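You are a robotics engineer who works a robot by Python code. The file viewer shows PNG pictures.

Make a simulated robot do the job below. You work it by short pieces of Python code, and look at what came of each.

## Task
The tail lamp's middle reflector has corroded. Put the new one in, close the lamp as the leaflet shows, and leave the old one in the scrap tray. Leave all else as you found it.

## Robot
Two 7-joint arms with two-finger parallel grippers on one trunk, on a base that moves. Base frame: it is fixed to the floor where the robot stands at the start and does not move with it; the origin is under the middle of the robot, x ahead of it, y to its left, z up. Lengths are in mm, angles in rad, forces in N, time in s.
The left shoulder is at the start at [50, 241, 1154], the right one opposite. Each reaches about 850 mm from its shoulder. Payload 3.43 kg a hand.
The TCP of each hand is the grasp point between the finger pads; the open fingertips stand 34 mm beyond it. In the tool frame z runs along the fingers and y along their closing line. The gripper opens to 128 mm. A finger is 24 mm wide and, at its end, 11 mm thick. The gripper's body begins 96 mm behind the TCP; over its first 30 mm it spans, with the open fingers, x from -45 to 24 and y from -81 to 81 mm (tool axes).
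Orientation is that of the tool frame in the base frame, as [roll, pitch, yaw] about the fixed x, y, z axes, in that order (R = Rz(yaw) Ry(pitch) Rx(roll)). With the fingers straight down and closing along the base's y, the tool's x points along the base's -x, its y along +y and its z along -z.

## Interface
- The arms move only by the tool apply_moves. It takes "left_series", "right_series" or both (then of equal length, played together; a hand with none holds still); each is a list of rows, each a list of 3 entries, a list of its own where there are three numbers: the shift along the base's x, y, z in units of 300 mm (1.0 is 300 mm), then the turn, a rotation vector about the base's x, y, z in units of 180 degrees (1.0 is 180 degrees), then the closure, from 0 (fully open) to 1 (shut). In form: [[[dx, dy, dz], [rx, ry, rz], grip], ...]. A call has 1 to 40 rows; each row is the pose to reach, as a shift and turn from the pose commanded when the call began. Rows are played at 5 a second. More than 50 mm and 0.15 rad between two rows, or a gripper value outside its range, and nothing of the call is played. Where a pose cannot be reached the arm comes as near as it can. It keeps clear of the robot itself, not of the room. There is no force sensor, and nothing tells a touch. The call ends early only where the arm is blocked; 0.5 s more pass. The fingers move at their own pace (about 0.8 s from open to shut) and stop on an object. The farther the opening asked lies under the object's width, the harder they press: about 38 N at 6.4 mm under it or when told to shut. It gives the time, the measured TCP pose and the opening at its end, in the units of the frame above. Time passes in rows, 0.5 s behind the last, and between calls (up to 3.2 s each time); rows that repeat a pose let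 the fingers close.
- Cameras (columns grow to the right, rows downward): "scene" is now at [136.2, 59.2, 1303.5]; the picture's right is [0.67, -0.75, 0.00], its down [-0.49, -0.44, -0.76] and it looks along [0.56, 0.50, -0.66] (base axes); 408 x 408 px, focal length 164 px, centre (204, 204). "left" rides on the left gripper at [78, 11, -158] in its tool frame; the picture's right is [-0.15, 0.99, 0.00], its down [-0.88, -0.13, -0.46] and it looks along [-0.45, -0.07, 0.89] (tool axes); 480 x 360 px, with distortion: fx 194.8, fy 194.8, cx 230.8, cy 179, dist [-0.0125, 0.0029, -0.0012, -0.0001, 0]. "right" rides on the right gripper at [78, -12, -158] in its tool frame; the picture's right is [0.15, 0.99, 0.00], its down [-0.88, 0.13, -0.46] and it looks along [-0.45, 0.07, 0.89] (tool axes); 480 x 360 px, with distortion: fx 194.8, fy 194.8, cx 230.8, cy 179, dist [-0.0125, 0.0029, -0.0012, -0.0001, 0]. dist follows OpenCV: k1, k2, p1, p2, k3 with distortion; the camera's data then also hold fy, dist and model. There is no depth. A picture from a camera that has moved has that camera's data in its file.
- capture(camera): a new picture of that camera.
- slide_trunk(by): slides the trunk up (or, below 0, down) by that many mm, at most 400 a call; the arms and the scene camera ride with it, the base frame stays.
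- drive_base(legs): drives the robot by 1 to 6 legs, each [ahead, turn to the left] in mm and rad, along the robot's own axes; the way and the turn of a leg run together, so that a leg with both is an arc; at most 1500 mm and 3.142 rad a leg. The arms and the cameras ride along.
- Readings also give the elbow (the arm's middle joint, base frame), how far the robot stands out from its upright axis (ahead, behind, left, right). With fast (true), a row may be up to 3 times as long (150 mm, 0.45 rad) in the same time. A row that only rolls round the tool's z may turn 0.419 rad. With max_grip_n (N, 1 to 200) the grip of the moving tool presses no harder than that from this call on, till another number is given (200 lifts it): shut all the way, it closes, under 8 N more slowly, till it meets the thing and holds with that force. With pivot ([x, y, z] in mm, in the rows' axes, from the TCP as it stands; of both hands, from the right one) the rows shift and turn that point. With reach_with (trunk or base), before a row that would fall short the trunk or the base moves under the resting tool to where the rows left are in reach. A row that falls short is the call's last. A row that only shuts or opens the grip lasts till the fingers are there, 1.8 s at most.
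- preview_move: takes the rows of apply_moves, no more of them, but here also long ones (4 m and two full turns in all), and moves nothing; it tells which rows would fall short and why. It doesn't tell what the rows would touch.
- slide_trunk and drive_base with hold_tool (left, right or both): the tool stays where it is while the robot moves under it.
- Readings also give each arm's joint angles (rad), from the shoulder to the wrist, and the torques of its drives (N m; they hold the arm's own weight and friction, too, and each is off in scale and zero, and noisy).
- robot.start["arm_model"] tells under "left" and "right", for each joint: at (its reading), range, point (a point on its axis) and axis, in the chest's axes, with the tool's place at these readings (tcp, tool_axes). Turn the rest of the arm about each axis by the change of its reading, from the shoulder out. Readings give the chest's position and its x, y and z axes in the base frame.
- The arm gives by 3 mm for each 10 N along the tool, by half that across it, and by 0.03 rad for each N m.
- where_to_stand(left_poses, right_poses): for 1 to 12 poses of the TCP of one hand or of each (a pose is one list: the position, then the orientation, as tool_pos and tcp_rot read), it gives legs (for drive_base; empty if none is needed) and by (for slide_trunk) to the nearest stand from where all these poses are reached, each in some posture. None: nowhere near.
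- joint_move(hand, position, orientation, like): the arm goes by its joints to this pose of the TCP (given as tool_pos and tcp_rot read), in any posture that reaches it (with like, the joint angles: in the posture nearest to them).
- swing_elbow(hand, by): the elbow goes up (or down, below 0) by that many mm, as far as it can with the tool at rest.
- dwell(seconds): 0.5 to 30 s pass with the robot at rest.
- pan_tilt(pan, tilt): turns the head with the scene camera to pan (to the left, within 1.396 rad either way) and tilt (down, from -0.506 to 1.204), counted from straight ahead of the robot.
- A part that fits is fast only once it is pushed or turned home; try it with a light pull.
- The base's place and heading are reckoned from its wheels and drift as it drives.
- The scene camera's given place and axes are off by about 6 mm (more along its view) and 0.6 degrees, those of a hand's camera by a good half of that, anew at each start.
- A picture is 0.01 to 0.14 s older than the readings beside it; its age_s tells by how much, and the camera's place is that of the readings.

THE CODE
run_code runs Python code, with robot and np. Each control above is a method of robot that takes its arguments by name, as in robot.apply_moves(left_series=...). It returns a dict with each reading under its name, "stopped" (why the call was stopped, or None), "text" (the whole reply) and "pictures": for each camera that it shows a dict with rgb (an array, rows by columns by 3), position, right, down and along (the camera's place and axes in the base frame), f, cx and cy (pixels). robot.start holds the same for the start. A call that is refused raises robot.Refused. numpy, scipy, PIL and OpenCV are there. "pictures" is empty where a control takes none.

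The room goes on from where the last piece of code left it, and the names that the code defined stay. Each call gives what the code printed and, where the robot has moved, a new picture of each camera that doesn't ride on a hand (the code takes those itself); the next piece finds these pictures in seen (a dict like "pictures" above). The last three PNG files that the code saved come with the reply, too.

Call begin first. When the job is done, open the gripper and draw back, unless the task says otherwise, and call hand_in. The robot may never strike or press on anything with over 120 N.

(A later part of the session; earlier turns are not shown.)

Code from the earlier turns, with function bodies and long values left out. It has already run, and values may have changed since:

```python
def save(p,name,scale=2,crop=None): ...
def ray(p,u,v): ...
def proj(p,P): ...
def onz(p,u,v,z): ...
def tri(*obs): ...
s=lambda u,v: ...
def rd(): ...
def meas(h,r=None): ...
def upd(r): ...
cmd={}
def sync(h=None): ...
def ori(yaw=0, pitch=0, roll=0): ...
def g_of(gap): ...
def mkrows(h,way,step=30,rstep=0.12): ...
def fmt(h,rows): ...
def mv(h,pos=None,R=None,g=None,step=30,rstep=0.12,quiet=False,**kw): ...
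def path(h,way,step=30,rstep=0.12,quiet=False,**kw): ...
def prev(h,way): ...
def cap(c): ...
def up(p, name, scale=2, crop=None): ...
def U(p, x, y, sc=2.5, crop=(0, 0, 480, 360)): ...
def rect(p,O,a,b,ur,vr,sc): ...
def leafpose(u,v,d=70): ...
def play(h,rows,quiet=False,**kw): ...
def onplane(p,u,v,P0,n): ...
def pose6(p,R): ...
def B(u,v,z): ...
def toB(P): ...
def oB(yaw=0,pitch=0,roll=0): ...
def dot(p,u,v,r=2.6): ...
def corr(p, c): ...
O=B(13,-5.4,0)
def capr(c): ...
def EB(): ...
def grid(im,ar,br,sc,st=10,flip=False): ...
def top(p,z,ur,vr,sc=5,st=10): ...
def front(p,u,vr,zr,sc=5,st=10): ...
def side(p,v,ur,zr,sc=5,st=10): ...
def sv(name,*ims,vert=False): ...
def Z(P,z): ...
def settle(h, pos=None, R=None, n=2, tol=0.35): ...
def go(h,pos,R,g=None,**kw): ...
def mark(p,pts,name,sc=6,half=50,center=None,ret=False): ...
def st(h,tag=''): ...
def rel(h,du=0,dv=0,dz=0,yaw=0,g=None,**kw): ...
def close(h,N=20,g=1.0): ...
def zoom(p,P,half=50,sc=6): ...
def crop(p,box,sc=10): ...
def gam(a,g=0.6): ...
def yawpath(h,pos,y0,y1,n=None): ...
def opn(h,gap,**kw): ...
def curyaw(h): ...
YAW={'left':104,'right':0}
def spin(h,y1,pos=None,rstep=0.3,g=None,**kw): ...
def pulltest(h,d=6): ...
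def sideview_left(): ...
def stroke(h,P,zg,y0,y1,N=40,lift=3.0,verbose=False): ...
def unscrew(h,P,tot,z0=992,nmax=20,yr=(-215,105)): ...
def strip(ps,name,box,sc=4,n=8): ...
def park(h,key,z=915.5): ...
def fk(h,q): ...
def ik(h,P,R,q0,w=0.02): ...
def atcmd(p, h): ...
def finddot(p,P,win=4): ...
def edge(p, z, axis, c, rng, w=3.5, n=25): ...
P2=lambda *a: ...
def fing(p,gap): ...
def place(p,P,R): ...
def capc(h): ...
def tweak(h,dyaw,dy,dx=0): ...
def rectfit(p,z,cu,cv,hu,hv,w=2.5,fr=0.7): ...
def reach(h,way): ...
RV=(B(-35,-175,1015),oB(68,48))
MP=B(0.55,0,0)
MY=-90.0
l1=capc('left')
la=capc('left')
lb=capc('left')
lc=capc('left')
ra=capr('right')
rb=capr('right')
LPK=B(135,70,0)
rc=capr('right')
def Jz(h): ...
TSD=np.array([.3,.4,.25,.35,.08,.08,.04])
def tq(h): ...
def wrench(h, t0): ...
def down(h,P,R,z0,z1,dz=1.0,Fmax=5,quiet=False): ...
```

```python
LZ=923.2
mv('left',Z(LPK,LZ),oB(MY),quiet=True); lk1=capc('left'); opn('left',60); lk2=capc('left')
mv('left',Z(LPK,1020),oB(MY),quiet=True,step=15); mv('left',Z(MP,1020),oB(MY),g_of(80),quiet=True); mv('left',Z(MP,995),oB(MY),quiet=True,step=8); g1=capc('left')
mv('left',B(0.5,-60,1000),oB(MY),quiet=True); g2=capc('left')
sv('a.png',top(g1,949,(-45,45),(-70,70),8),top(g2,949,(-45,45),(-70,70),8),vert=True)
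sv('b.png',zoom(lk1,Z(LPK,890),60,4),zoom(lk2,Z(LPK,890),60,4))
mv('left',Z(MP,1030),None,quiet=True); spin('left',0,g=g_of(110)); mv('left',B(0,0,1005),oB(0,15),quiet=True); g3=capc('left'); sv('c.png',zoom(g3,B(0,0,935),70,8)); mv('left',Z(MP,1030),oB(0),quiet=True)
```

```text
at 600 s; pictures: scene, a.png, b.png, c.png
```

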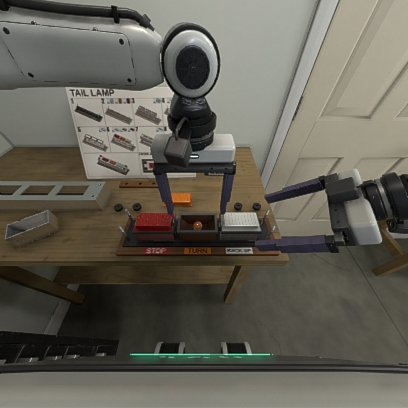

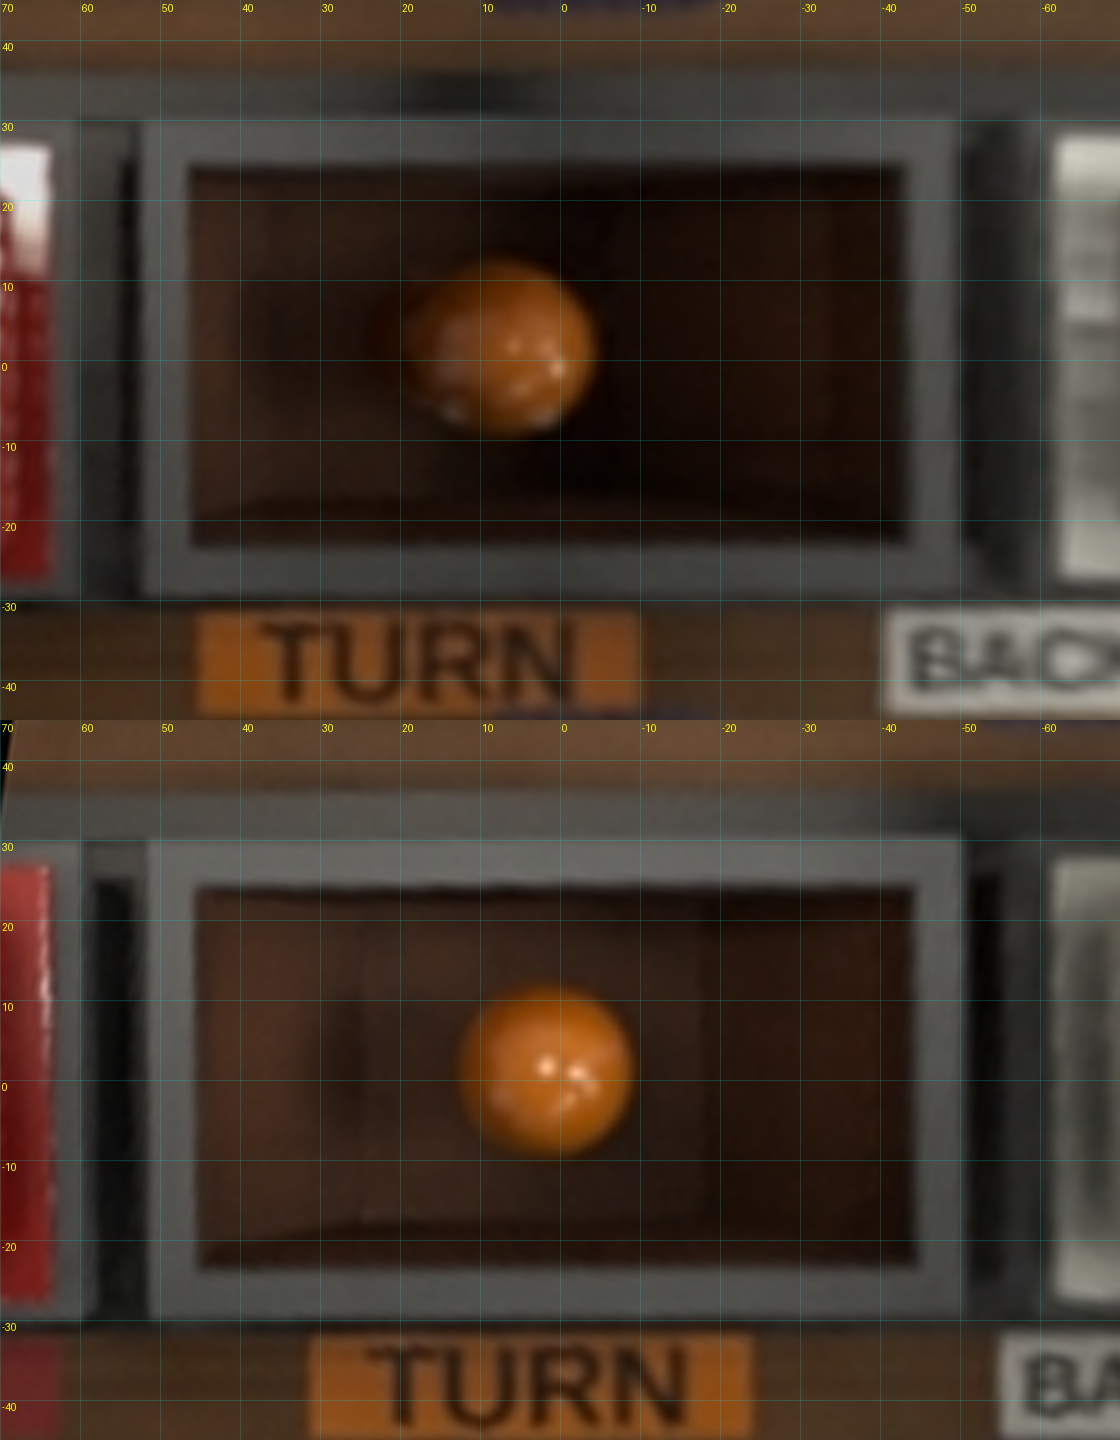

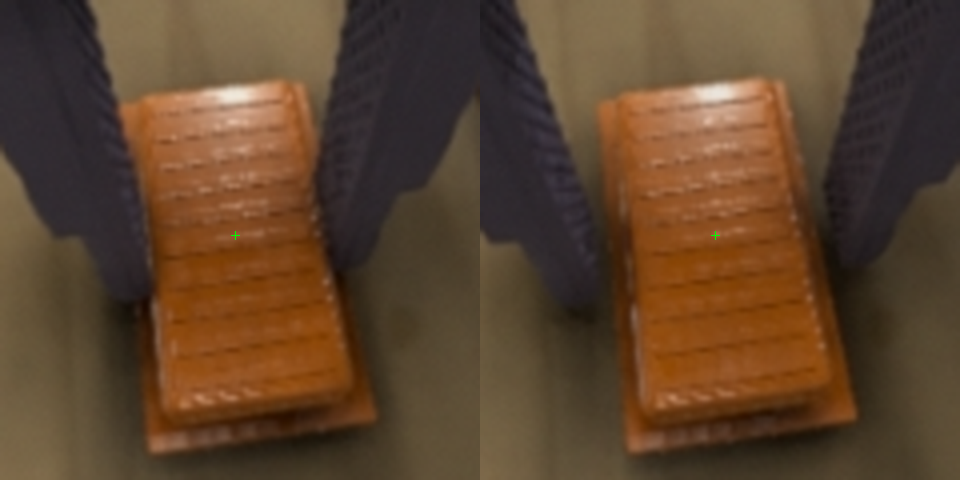

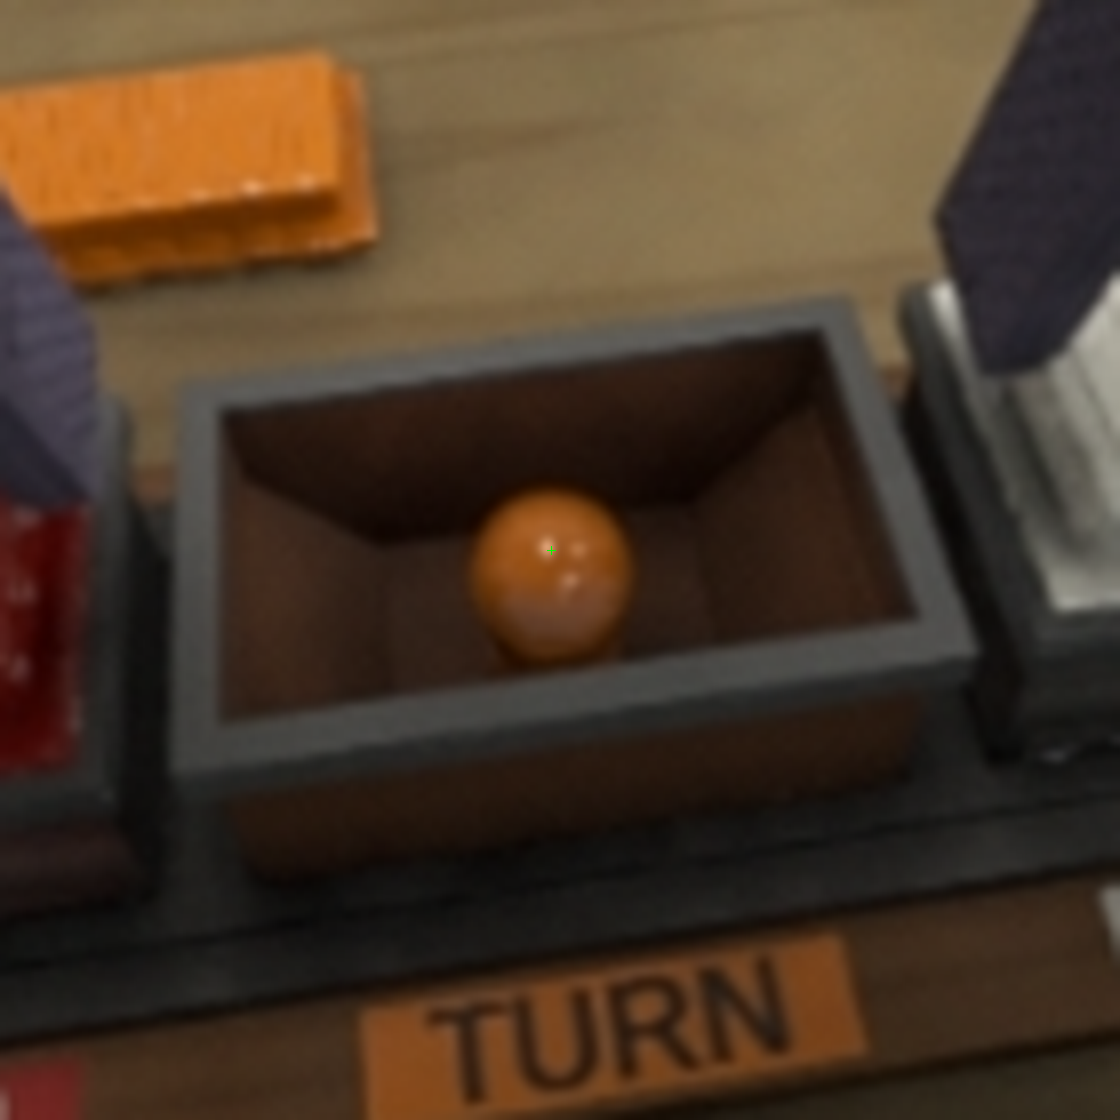

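```python
spin('left',MY,g=g_of(76)); GP=B(0.5,0,0)
mv('left',Z(GP,975),oB(MY),quiet=True,step=6); st('left'); ga=capc('left'); ra=capr('right')
rectfit(ga,947.5,0.4,0.3,30,51,w=2)
t0=tq('left'); close('left',12); st('left','closed'); gb=capc('left'); P2(wrench('left',t0))
rectfit(gb,947.5,0.4,0.3,24,45,w=2)
for dz in (2,2,2,3):
    rel('left',dz=dz,step=1); st('left'); P2(wrench('left',t0))
gc=capc('left'); rc=capr('right')
sv('a.png',*[gam(zoom(p,B(0,0,945),50,6)) for p in (ra,rc)]); sv('b.png',*[gam(zoom(p,B(0,0,945),70,4)) for p in (ga,gb,gc)])
```

```text
left at [  0.83  -1.07 974.  ] lag [ 0.33 -1.07 -1.  ] [-0.18  0.07  0.09] gap 76.2 tq [12.22, 0.39, 5.87, -1.53, 0.03, -0.01, 0.01]
u [30.44  0.64  0.22] [-30.15  -1.02   0.34] v [52.31  0.16  0.03] [-50.9    0.1    0.05] 
   centre [0.14 0.71] size [ 60.59 103.21] yaw 0.19
closed left at [  0.85  -0.97 973.9 ] lag [ 0.35 -0.97 -1.1 ] [-0.18  0.07  0.09] gap 59.7 tq [12.62, 0.78, 5.93, -1.27, 0.06, -0.07, -0.04]
[-0.77  1.52  0.72 -0.29 -0.15 -0.05]
u [24.84  0.28  0.06] [-23.56  -0.04   0.04] v [46.47  0.23  0.02] [-44.68   0.34   0.07] 
   centre [0.64 0.9 ] size [48.41 91.15] yaw -0.12
 left at [  0.06  -0.86 977.  ] lag [-0.44 -0.86  0.  ] [-0.18  0.07  0.09] gap 59.7 tq [13.11, 1.22, 6.09, -1.27, 0.14, -0.12, -0.03]
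[-1.06  2.69  1.87 -0.51 -0.14 -0.04]
 left at [  0.42   1.62 979.  ] lag [-0.08  1.62  0.  ] [-0.18  0.07  0.09] gap 59.7 tq [13.05, 0.87, 6.03, -1.28, 0.11, -0.12, -0.04]
[-0.93  1.82  1.61 -0.3  -0.14 -0.05]
 left at [  0.01   0.16 981.4 ] lag [-0.49  0.16  0.4 ] [-0.18  0.07  0.09] gap 59.7 tq [12.27, 0.23, 5.72, -1.58, 0.01, 0.01, -0.09]
[ 0.48 -0.36 -0.21  0.07  0.09 -0.1 ]
 left at [ -0.2   -0.51 983.5 ] lag [-0.7  -0.51 -0.5 ] [-0.18  0.07  0.09] gap 59.7 tq [12.86, 0.6, 5.98, -1.58, 0.12, -0.12, -0.06]
[ 0.03  0.7   1.41 -0.04  0.1  -0.07]
at 609 s; pictures: scene, a.png, b.png
```

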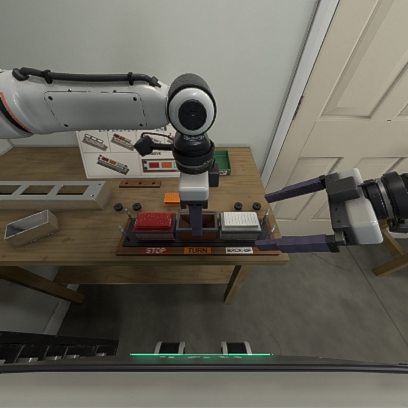

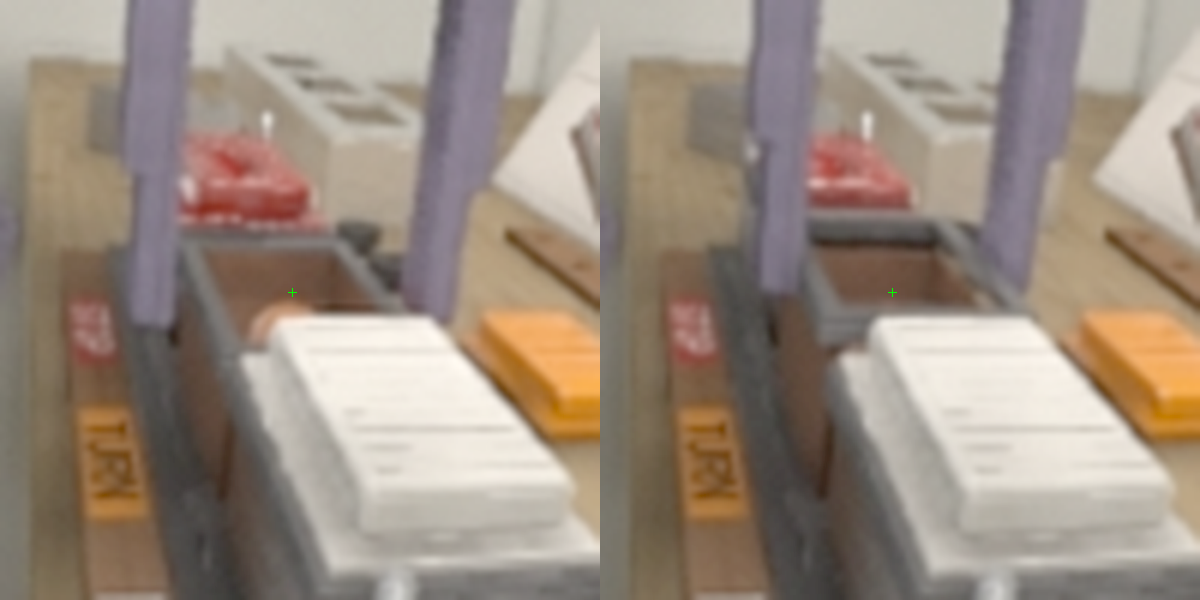

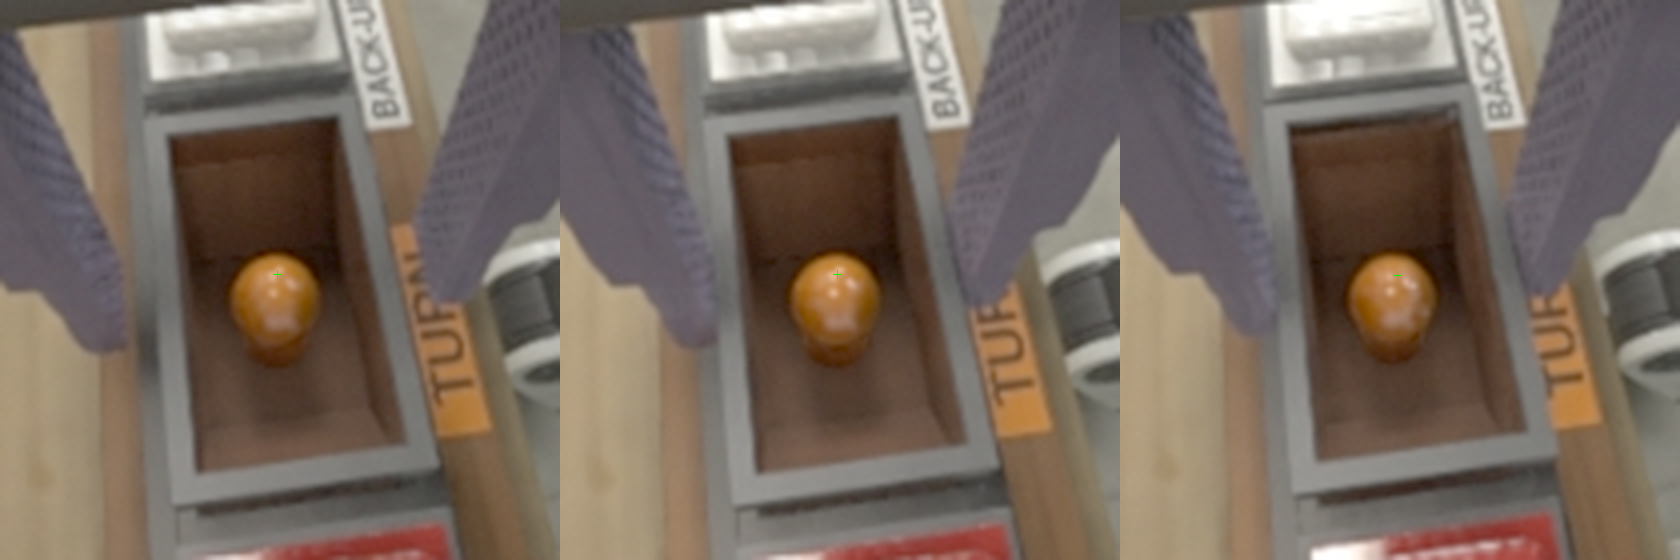

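```python
GPK=B(135,-45,0)
mv('left',Z(GP,1030),oB(MY),quiet=True,step=10); rc=capr('right'); sv('a.png',gam(zoom(rc,B(0,0,985),40,10)))
print(reach('left',[(Z(GPK,1030),oB(MY)),(Z(GPK,914),oB(MY))]))
path('right',[(B(-20,-260,1040),oB(80,45))],quiet=True)
mv('left',Z(GPK,1030),oB(MY),quiet=True,step=20); mv('left',Z(GPK,930),oB(MY),quiet=True,step=15)
print(down('left',GPK,oB(MY),921,912,1.0,3.5)); gk1=capc('left'); sv('b.png',zoom(gk1,Z(GPK,885),70,6),zoom(capr('right'),Z(GPK,885),70,6))
```

```text
True
z 920.0 [134.21 -45.94 920.  ] lag 0.0 F [ 0.  -0.1 -0.5] M [ 0.01 -0.    0.  ]
z 919.0 [134.83 -45.83 918.  ] lag -1.0 F [-0.4  0.2 -0.7] M [-0.08 -0.16  0.02]
z 918.0 [133.97 -46.2  916.5 ] lag -1.5 F [ 1.  -0.8 -0.5] M [ 0.16  0.23 -0.02]
z 917.0 [133.42 -45.11 915.5 ] lag -1.5 F [ 0.9 -1.1 -0.5] M [ 0.25  0.18 -0.03]
z 916.0 [134.37 -45.56 914.9 ] lag -1.1 F [ 0.9 -1.4  0.8] M [ 0.4   0.29 -0.01]
z 915.0 [134.25 -45.64 914.4 ] lag -0.6 F [ 0.8 -1.4 -0.7] M [ 0.29  0.17 -0.01]
z 914.0 [134.45 -46.38 914.1 ] lag 0.1 F [ 1.6 -0.9 -1.4] M [ 0.13  0.42 -0.07]
z 913.0 [134.45 -46.38 914.  ] lag 1.0 F [ 2.1 -2.8 -4.8] M [ 0.64  0.45 -0.04]
(913.0, True)
at 621 s; pictures: scene, a.png, b.png
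```

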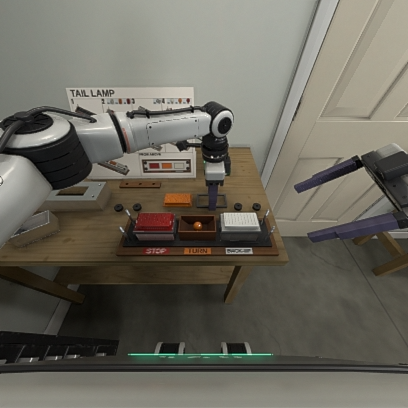

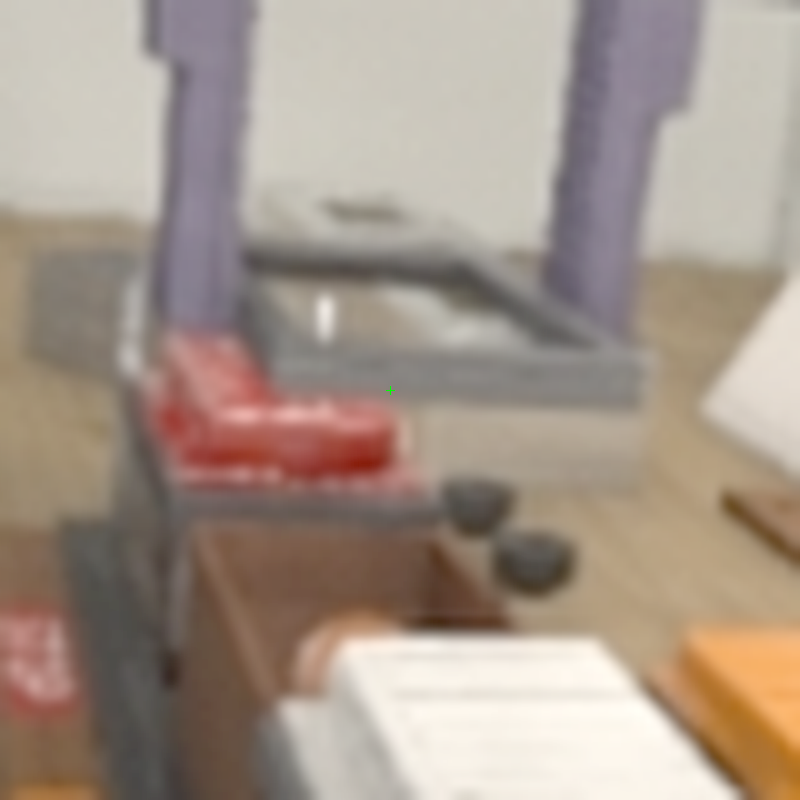

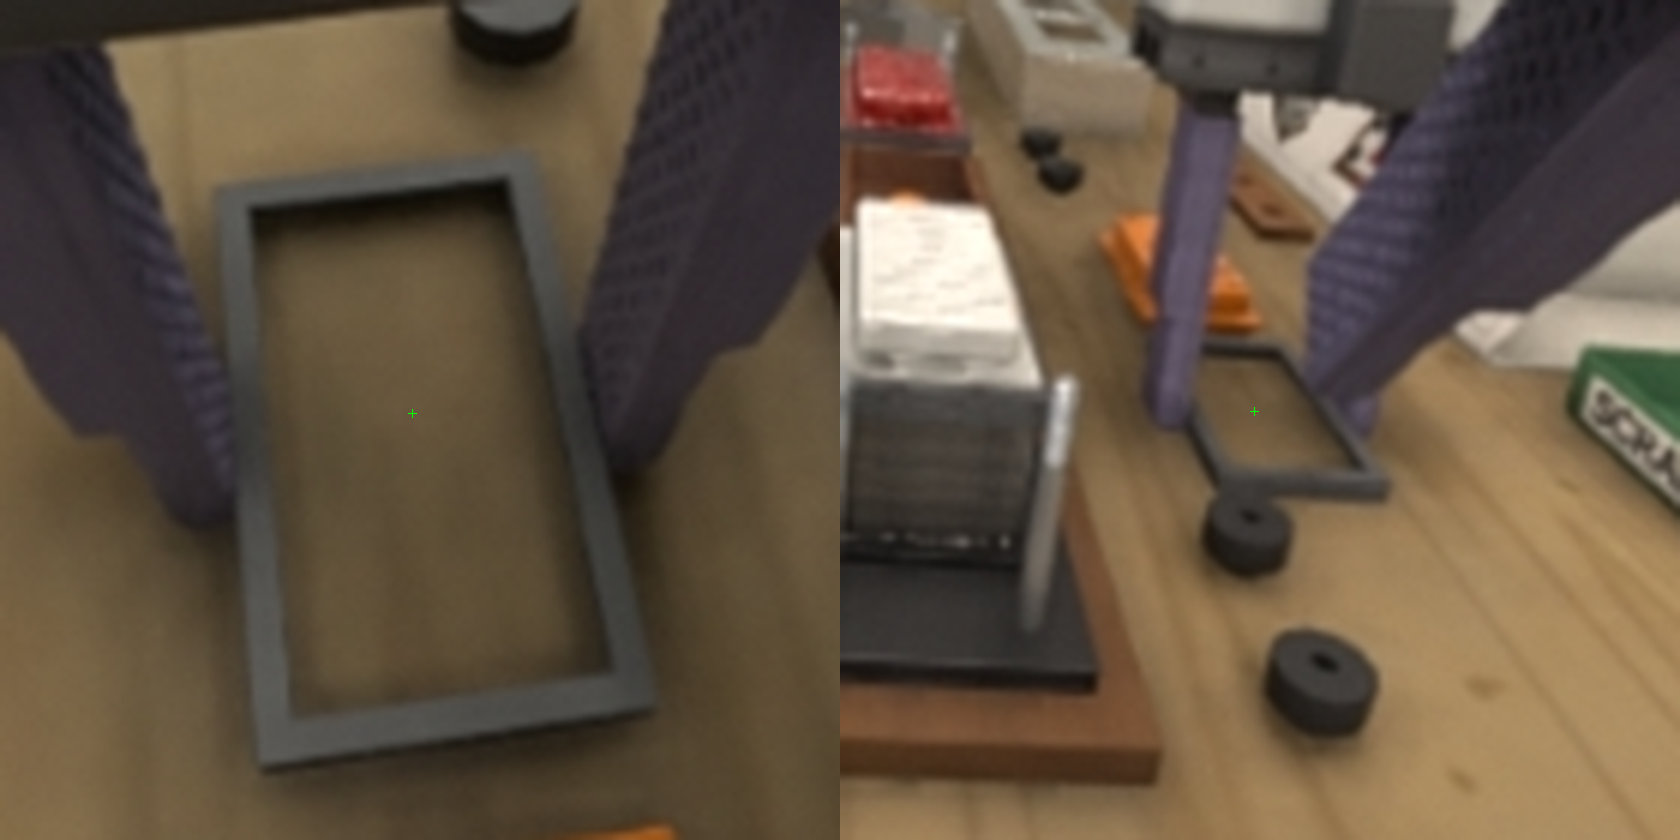

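```python
GZ=914.0
mv('left',Z(GPK,GZ),oB(MY),quiet=True); gk1=capc('left'); opn('left',76); gk2=capc('left')
mv('left',Z(GPK,1030),oB(MY),quiet=True,step=15)
mv('left',Z(MP,1030),oB(MY),quiet=True); mv('left',Z(MP,1000),oB(MY),quiet=True,step=10); o1=capc('left')
mv('left',B(0.5,-60,1000),oB(MY),quiet=True); o2=capc('left')
sv('a.png',gam(top(o1,945,(-45,45),(-70,70),8)),gam(top(o2,945,(-45,45),(-70,70),8)),vert=True)
rectfit(o1,945,0.4,0.5,26.5,48,w=1.5);rectfit(o2,945,0.4,0.5,26.5,48,w=1.5)
mv('left',B(0,200,1060),oB(MY),0,quiet=True)
LV=(B(0,190,1040),oB(-90,25))
if reach('left',[LV]): mv('left',*LV,quiet=True)
mv('right',B(0,-200,1060),oB(90),quiet=True); YAW['right']=90; spin('right',0,g=g_of(36))
if reach('right',[(B(0,0,1040),oB(0)),(B(0,0,955),oB(0))]):
    mv('right',B(0,0,1040),oB(0),quiet=True); mv('right',B(0,0,1000),oB(0),quiet=True,step=10); st('right'); b1=capc('right')
    sv('b.png',gam(top(b1,928,(-45,45),(-70,70),8))); up(capr('left'),'c.png',2)
```

```text
u [27.03  1.34  0.33] [-26.4   -1.22   0.28] v [49.14  0.13  0.04] [-47.79   0.43   0.09] 
   centre [0.32 0.67] size [53.42 96.94] yaw -0.06
u [25.84  0.19  0.07] [-26.04  -0.02   0.02] v [49.34  0.14  0.03] [-46.78  -0.04   0.06] 
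   centre [-0.1   1.28] size [51.88 96.12] yaw -0.08
 right at [ -0.51   1.45 999.7 ] lag [-0.51  1.45 -0.3 ] [0.07 0.13 0.17] gap 36.3 tq [11.21, 2.03, 6.76, -2.03, 0.02, 0.1, 0.05]
at 637 s; pictures: scene, a.png, b.png, c.png
```

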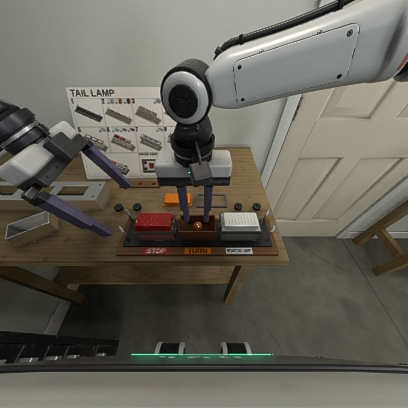

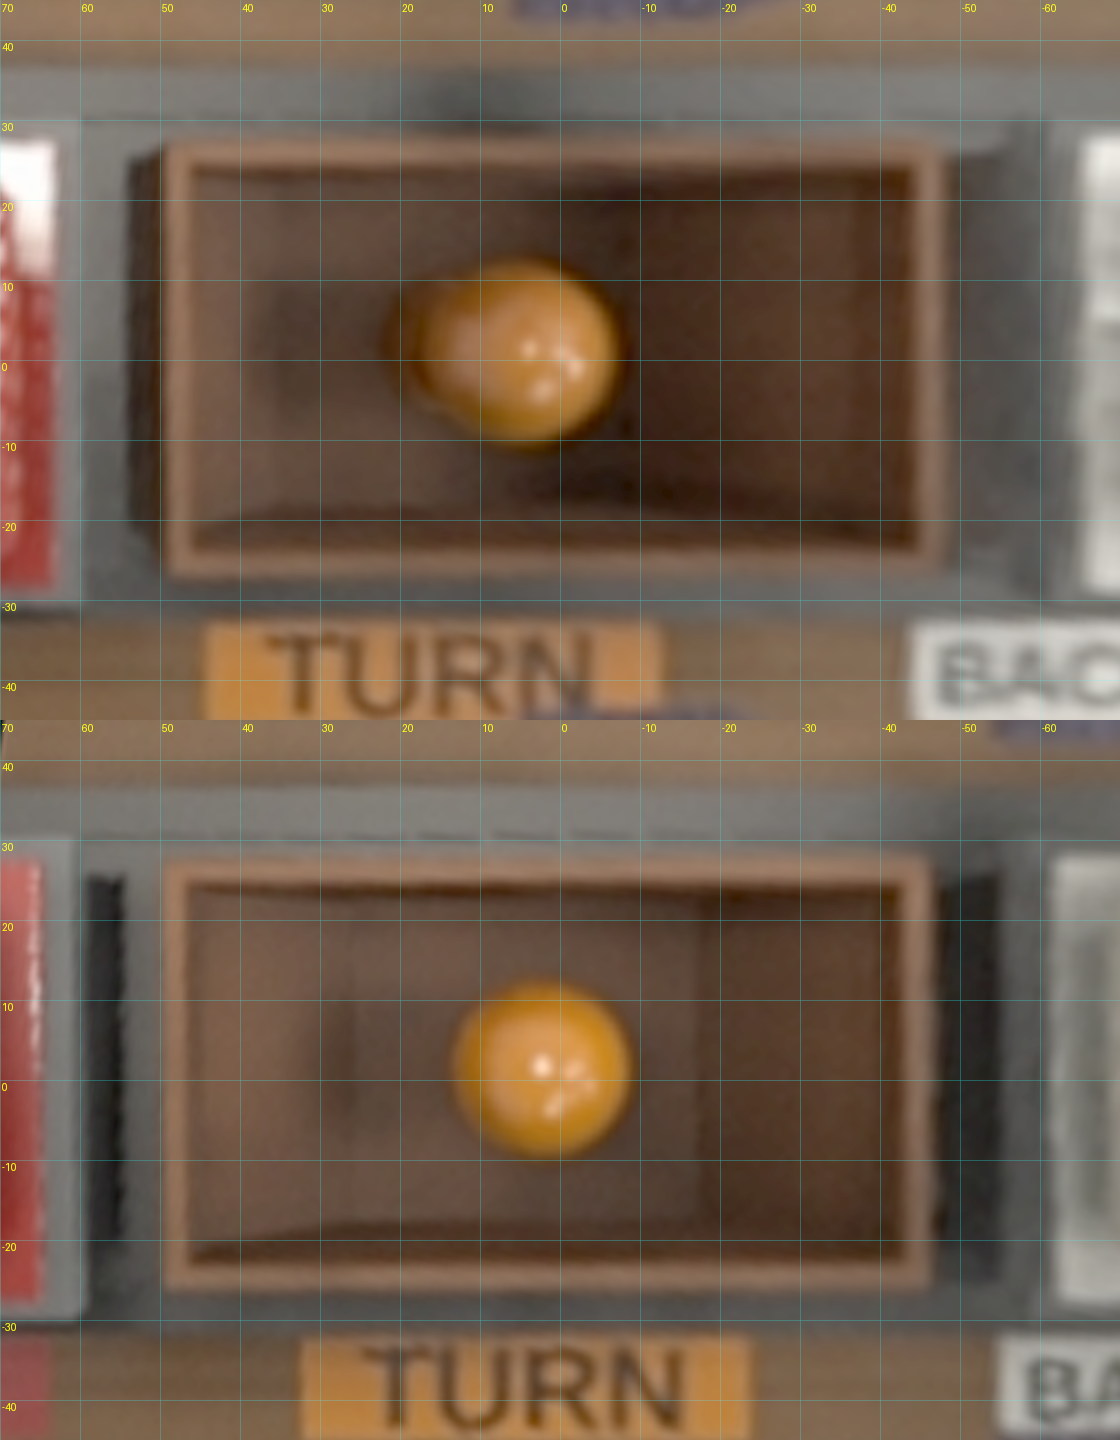

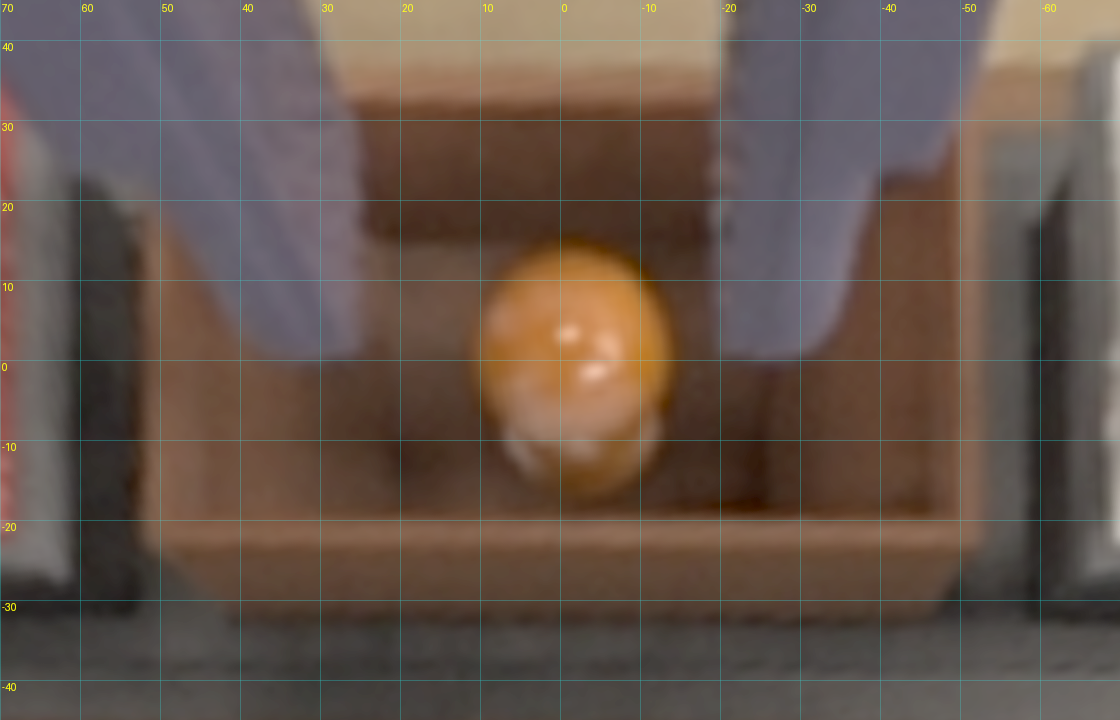

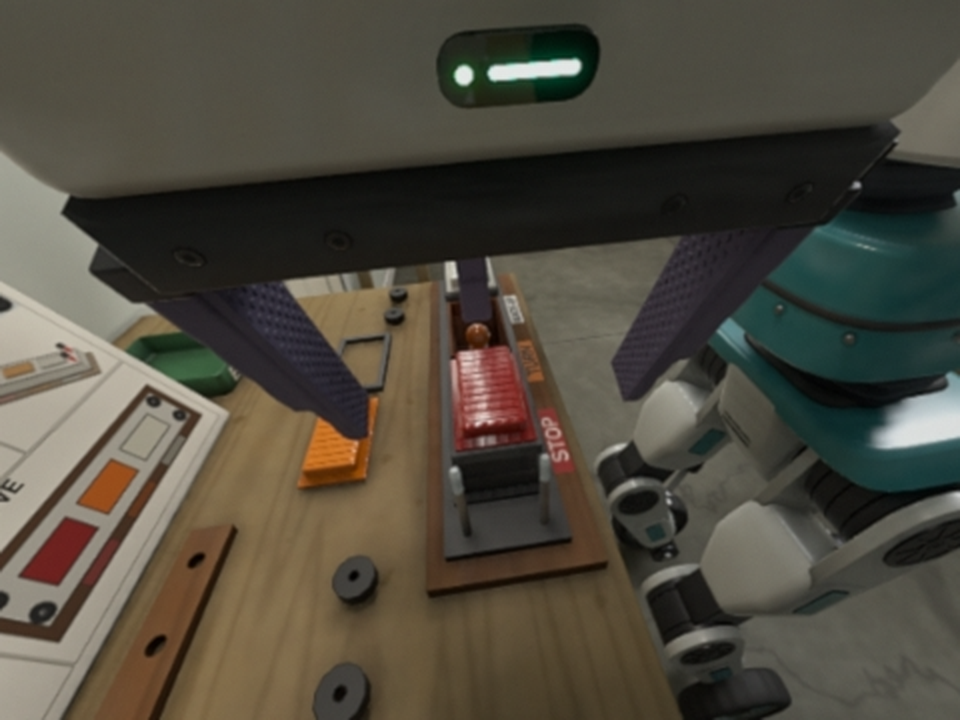

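```python
BP=B(0.4,-1.4,0); h='right'
mv(h,Z(BP,985),oB(0),g_of(33),quiet=True,step=8)
print(down(h,BP,oB(0),975,957,3.0,4)); ba=capc(h); t0=tq(h)
close(h,18); st(h,'closed'); bb=capc(h); P2(wrench(h,t0))
ps=[ba,bb]
for i in range(3):
    rel(h,dz=1.5,step=1); m=toB(meas(h)[0]); P2(m,'lag %.1f'%(m[2]-cmd[h][0][2]),wrench(h,t0),rd()[h+'_finger_gap'])
ps.append(capc(h))
q=proj(ba,Z(BP,932))[0].astype(int); boxB=(q[0]-35,q[1]-45,q[0]+35,q[1]+35)
strip(ps,'a.png',boxB,7)
```

```text
z 972.0 [  1.46  -0.25 970.7 ] lag -1.3 F [ 1.7  1.1 -1.1] M [-0.23  0.43  0.03]
z 969.0 [  1.5    0.04 967.8 ] lag -1.2 F [ 0.1  0.1 -0.1] M [-0.06  0.   -0.05]
z 966.0 [ -0.6   -1.16 965.8 ] lag -0.2 F [ 0.7  1.5 -0.9] M [-0.35  0.07  0.01]
z 963.0 [ -0.25  -2.23 961.6 ] lag -1.4 F [-1.2 -2.4  0.2] M [ 0.54 -0.25 -0.01]
z 960.0 [  0.15  -2.28 958.8 ] lag -1.2 F [-0.3 -0.1 -0.7] M [ 0.04 -0.07 -0.04]
z 957.0 [  0.59  -2.75 954.5 ] lag -2.5 F [ 0.5 -0.2  0.5] M [ 0.05  0.08 -0.1 ]
(957, False)
closed right at [  0.18  -1.38 955.7 ] lag [-0.22  0.02 -1.3 ] [0.24 0.15 0.17] gap 22.2 tq [11.26, 2.53, 6.09, -1.55, 0.11, -0.52, -0.02]
[-1.21 -4.17 -0.41  0.42 -0.03  0.14]
[  0.39  -1.31 955.7 ] lag -2.8 [ 0.32 -4.96  4.73  0.34  0.01  0.14] 22.2
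[  0.47  -2.84 959.9 ] lag -0.1 [-0.87 -0.27  0.9  -0.24 -0.34  0.02] 22.2
[  0.95  -0.28 960.9 ] lag -0.6 [-2.1  -2.27  0.08  0.4  -0.65  0.13] 22.2
at 647 s; pictures: scene, a.png
```

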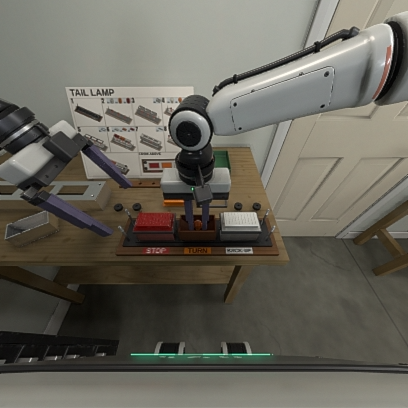

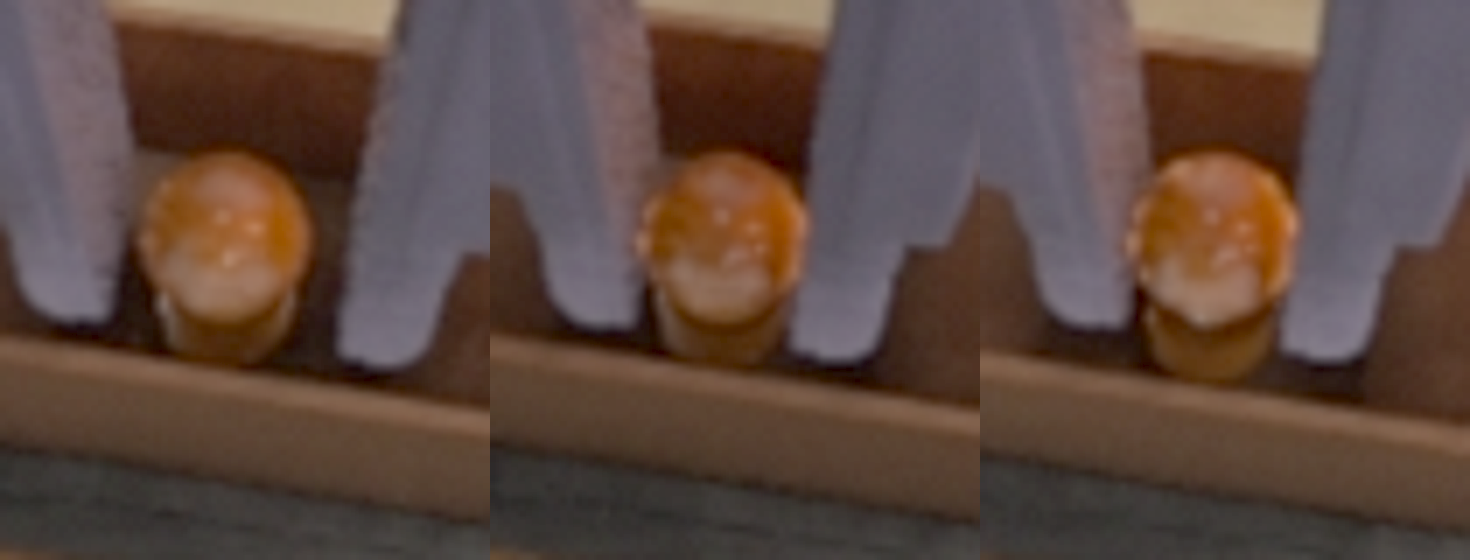

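```python
bref={}
BP=B(0.4,-1.0,0)
for z in (964,967,970,975,985,1000,1030):
    mv(h,Z(BP,z),oB(0),quiet=True,step=2 if z<980 else 6); bref[z]=capc(h); P2(z,toB(meas(h)[0]),wrench(h,t0)[:3],rd()[h+'_finger_gap'])
strip([bref[z] for z in (964,967,970,975,985,1000)],'a.png',(boxB[0],boxB[1]-15,boxB[2],boxB[3]),5,3)
mv(h,Z(BP,1060),oB(0),quiet=True,step=15)
LV2=(B(0,150,1020),oB(-90,50))
if reach('left',[LV2]): mv('left',*LV2,quiet=True)
lb=capc('left'); sv('b.png',gam(zoom(lb,Z(BP,1020),35,10)),gam(side(lb,0,(-35,35),(985,1055),10)))
```

```text
964 [  0.81  -0.56 962.1 ] [ 1.51 -0.83  0.97] 22.2
967 [  1.99  -2.15 965.3 ] [-0.15 -1.54  0.11] 22.2
970 [  0.66  -0.84 968.3 ] [ 1.11 -0.82  0.82] 22.2
975 [  0.07  -0.76 974.4 ] [ 1.7  -0.38  0.37] 22.2
985 [  0.56  -1.54 983.1 ] [ 1.09 -0.57 -0.89] 22.2
1000 [  0.54  -0.32 998.4 ] [2.16 0.15 0.24] 22.2
1030 [   0.9     0.03 1029.8 ] [ 2.92  1.55 -0.99] 22.2
at 655 s; pictures: scene, a.png, b.png
```

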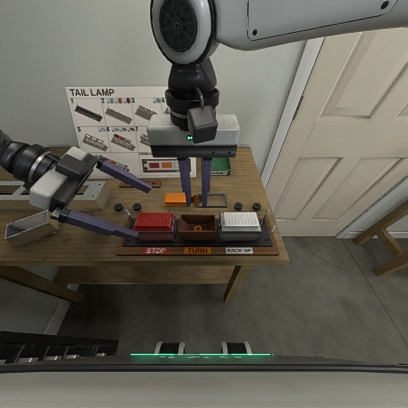

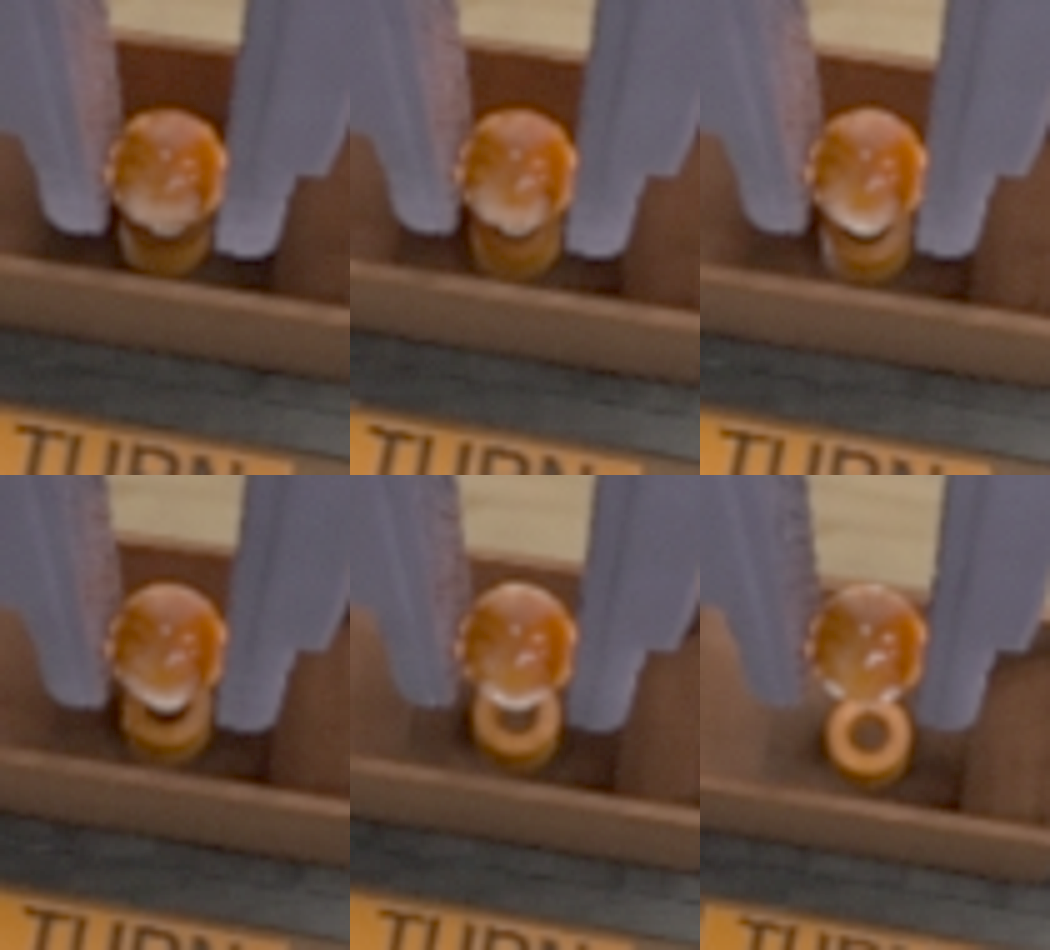

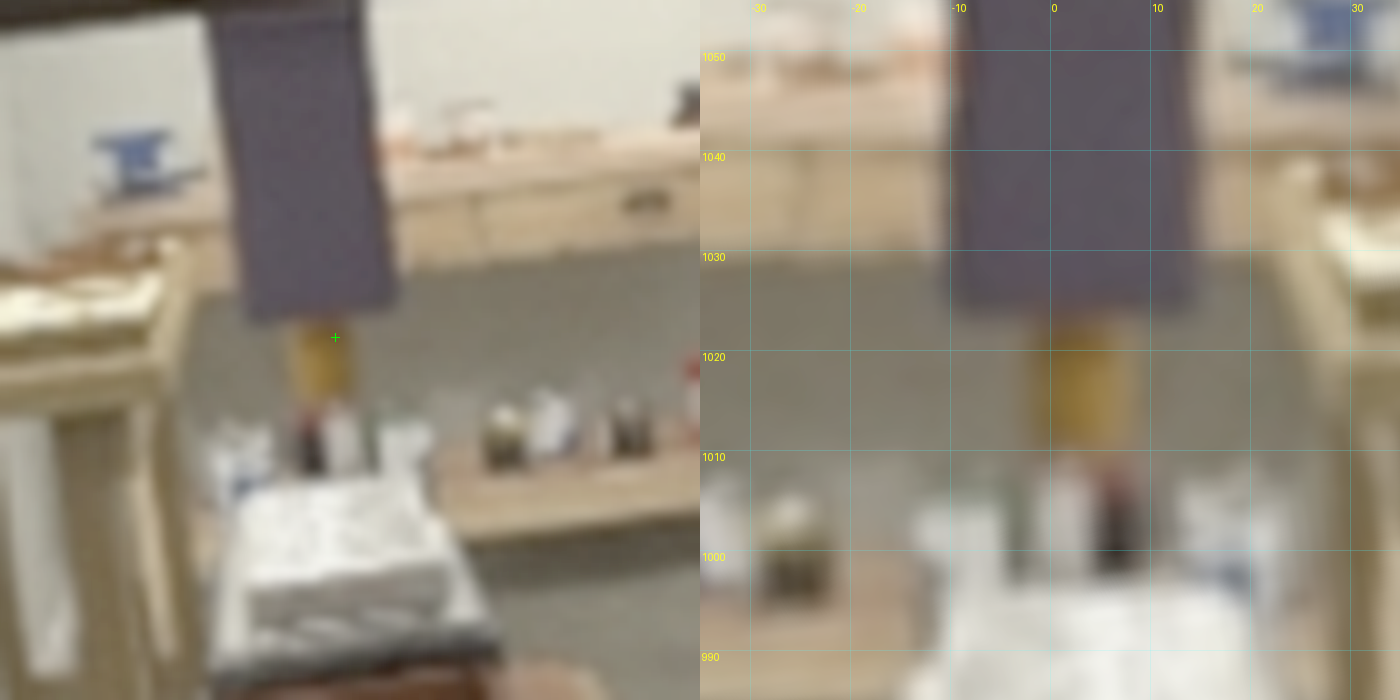

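```python
mv('right',B(40,-200,1060),oB(0),quiet=True,step=20)
mv('left',B(0,150,1060),oB(-90),g_of(72),quiet=True); YAW['left']=-90; h='left'
RP=B(0.4,0.6,0)
mv(h,Z(RP,1030),oB(MY),quiet=True); mv(h,Z(RP,1000),oB(MY),quiet=True,step=10); o3=capc(h); sv('a.png',gam(top(o3,919,(-45,45),(-70,70),8)))
mv(h,Z(RP,950),oB(MY),quiet=True,step=6); oa=capc(h); st(h); rectfit(oa,945,0.4,0.6,26.5,48,w=1.5)
t0=tq(h); close(h,20); st(h,'closed'); ob=capc(h); P2(wrench(h,t0))
for dz in (1.5,1.5,1.5,1.5):
    rel(h,dz=dz,step=1); m=toB(meas(h)[0]); P2(m,'lag %.1f'%(m[2]-cmd[h][0][2]),wrench(h,t0),rd()[h+'_finger_gap'])
oc=capc(h); sv('b.png',*[gam(zoom(p,B(0,0,935),75,3)) for p in (oa,ob,oc)])
```

```text
left at [ -1.04  -0.09 949.1 ] lag [-1.44 -0.69 -0.9 ] [-0.25  0.11 -0.14] gap 72.5 tq [12.75, 0.42, 5.89, -0.78, 0.05, -0.02, -0.01]
u [26.07 -0.    0.2 ] [-25.8   -0.33   0.04] v [48.76  0.51  0.04] [-47.57  -2.44   0.34] 
   centre [0.13 0.59] size [51.87 96.33] yaw 0.17
closed left at [ -0.96  -0.2  949.1 ] lag [-1.36 -0.8  -0.9 ] [-0.26  0.23 -0.14] gap 53.3 tq [12.79, 0.54, 5.89, -1.01, 0.05, -0.05, -0.03]
[ 0.68 -0.01  0.18  0.03  0.16 -0.02]
[ -0.65   1.17 952.1 ] lag 0.6 [ 1.    0.99  1.76 -0.13  0.36 -0.06] 53.3
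[  0.15   1.15 951.8 ] lag -1.2 [ 1.11  0.84  1.97 -0.09  0.38 -0.05] 53.3
[ -0.39   0.93 953.5 ] lag -1.0 [ 1.32  0.41  1.86 -0.02  0.38 -0.05] 53.3
[  0.2   -0.57 956.  ] lag 0.0 [-0.03  1.67  1.46 -0.41 -0.05  0.  ] 53.3
at 670 s; pictures: scene, a.png, b.png
```

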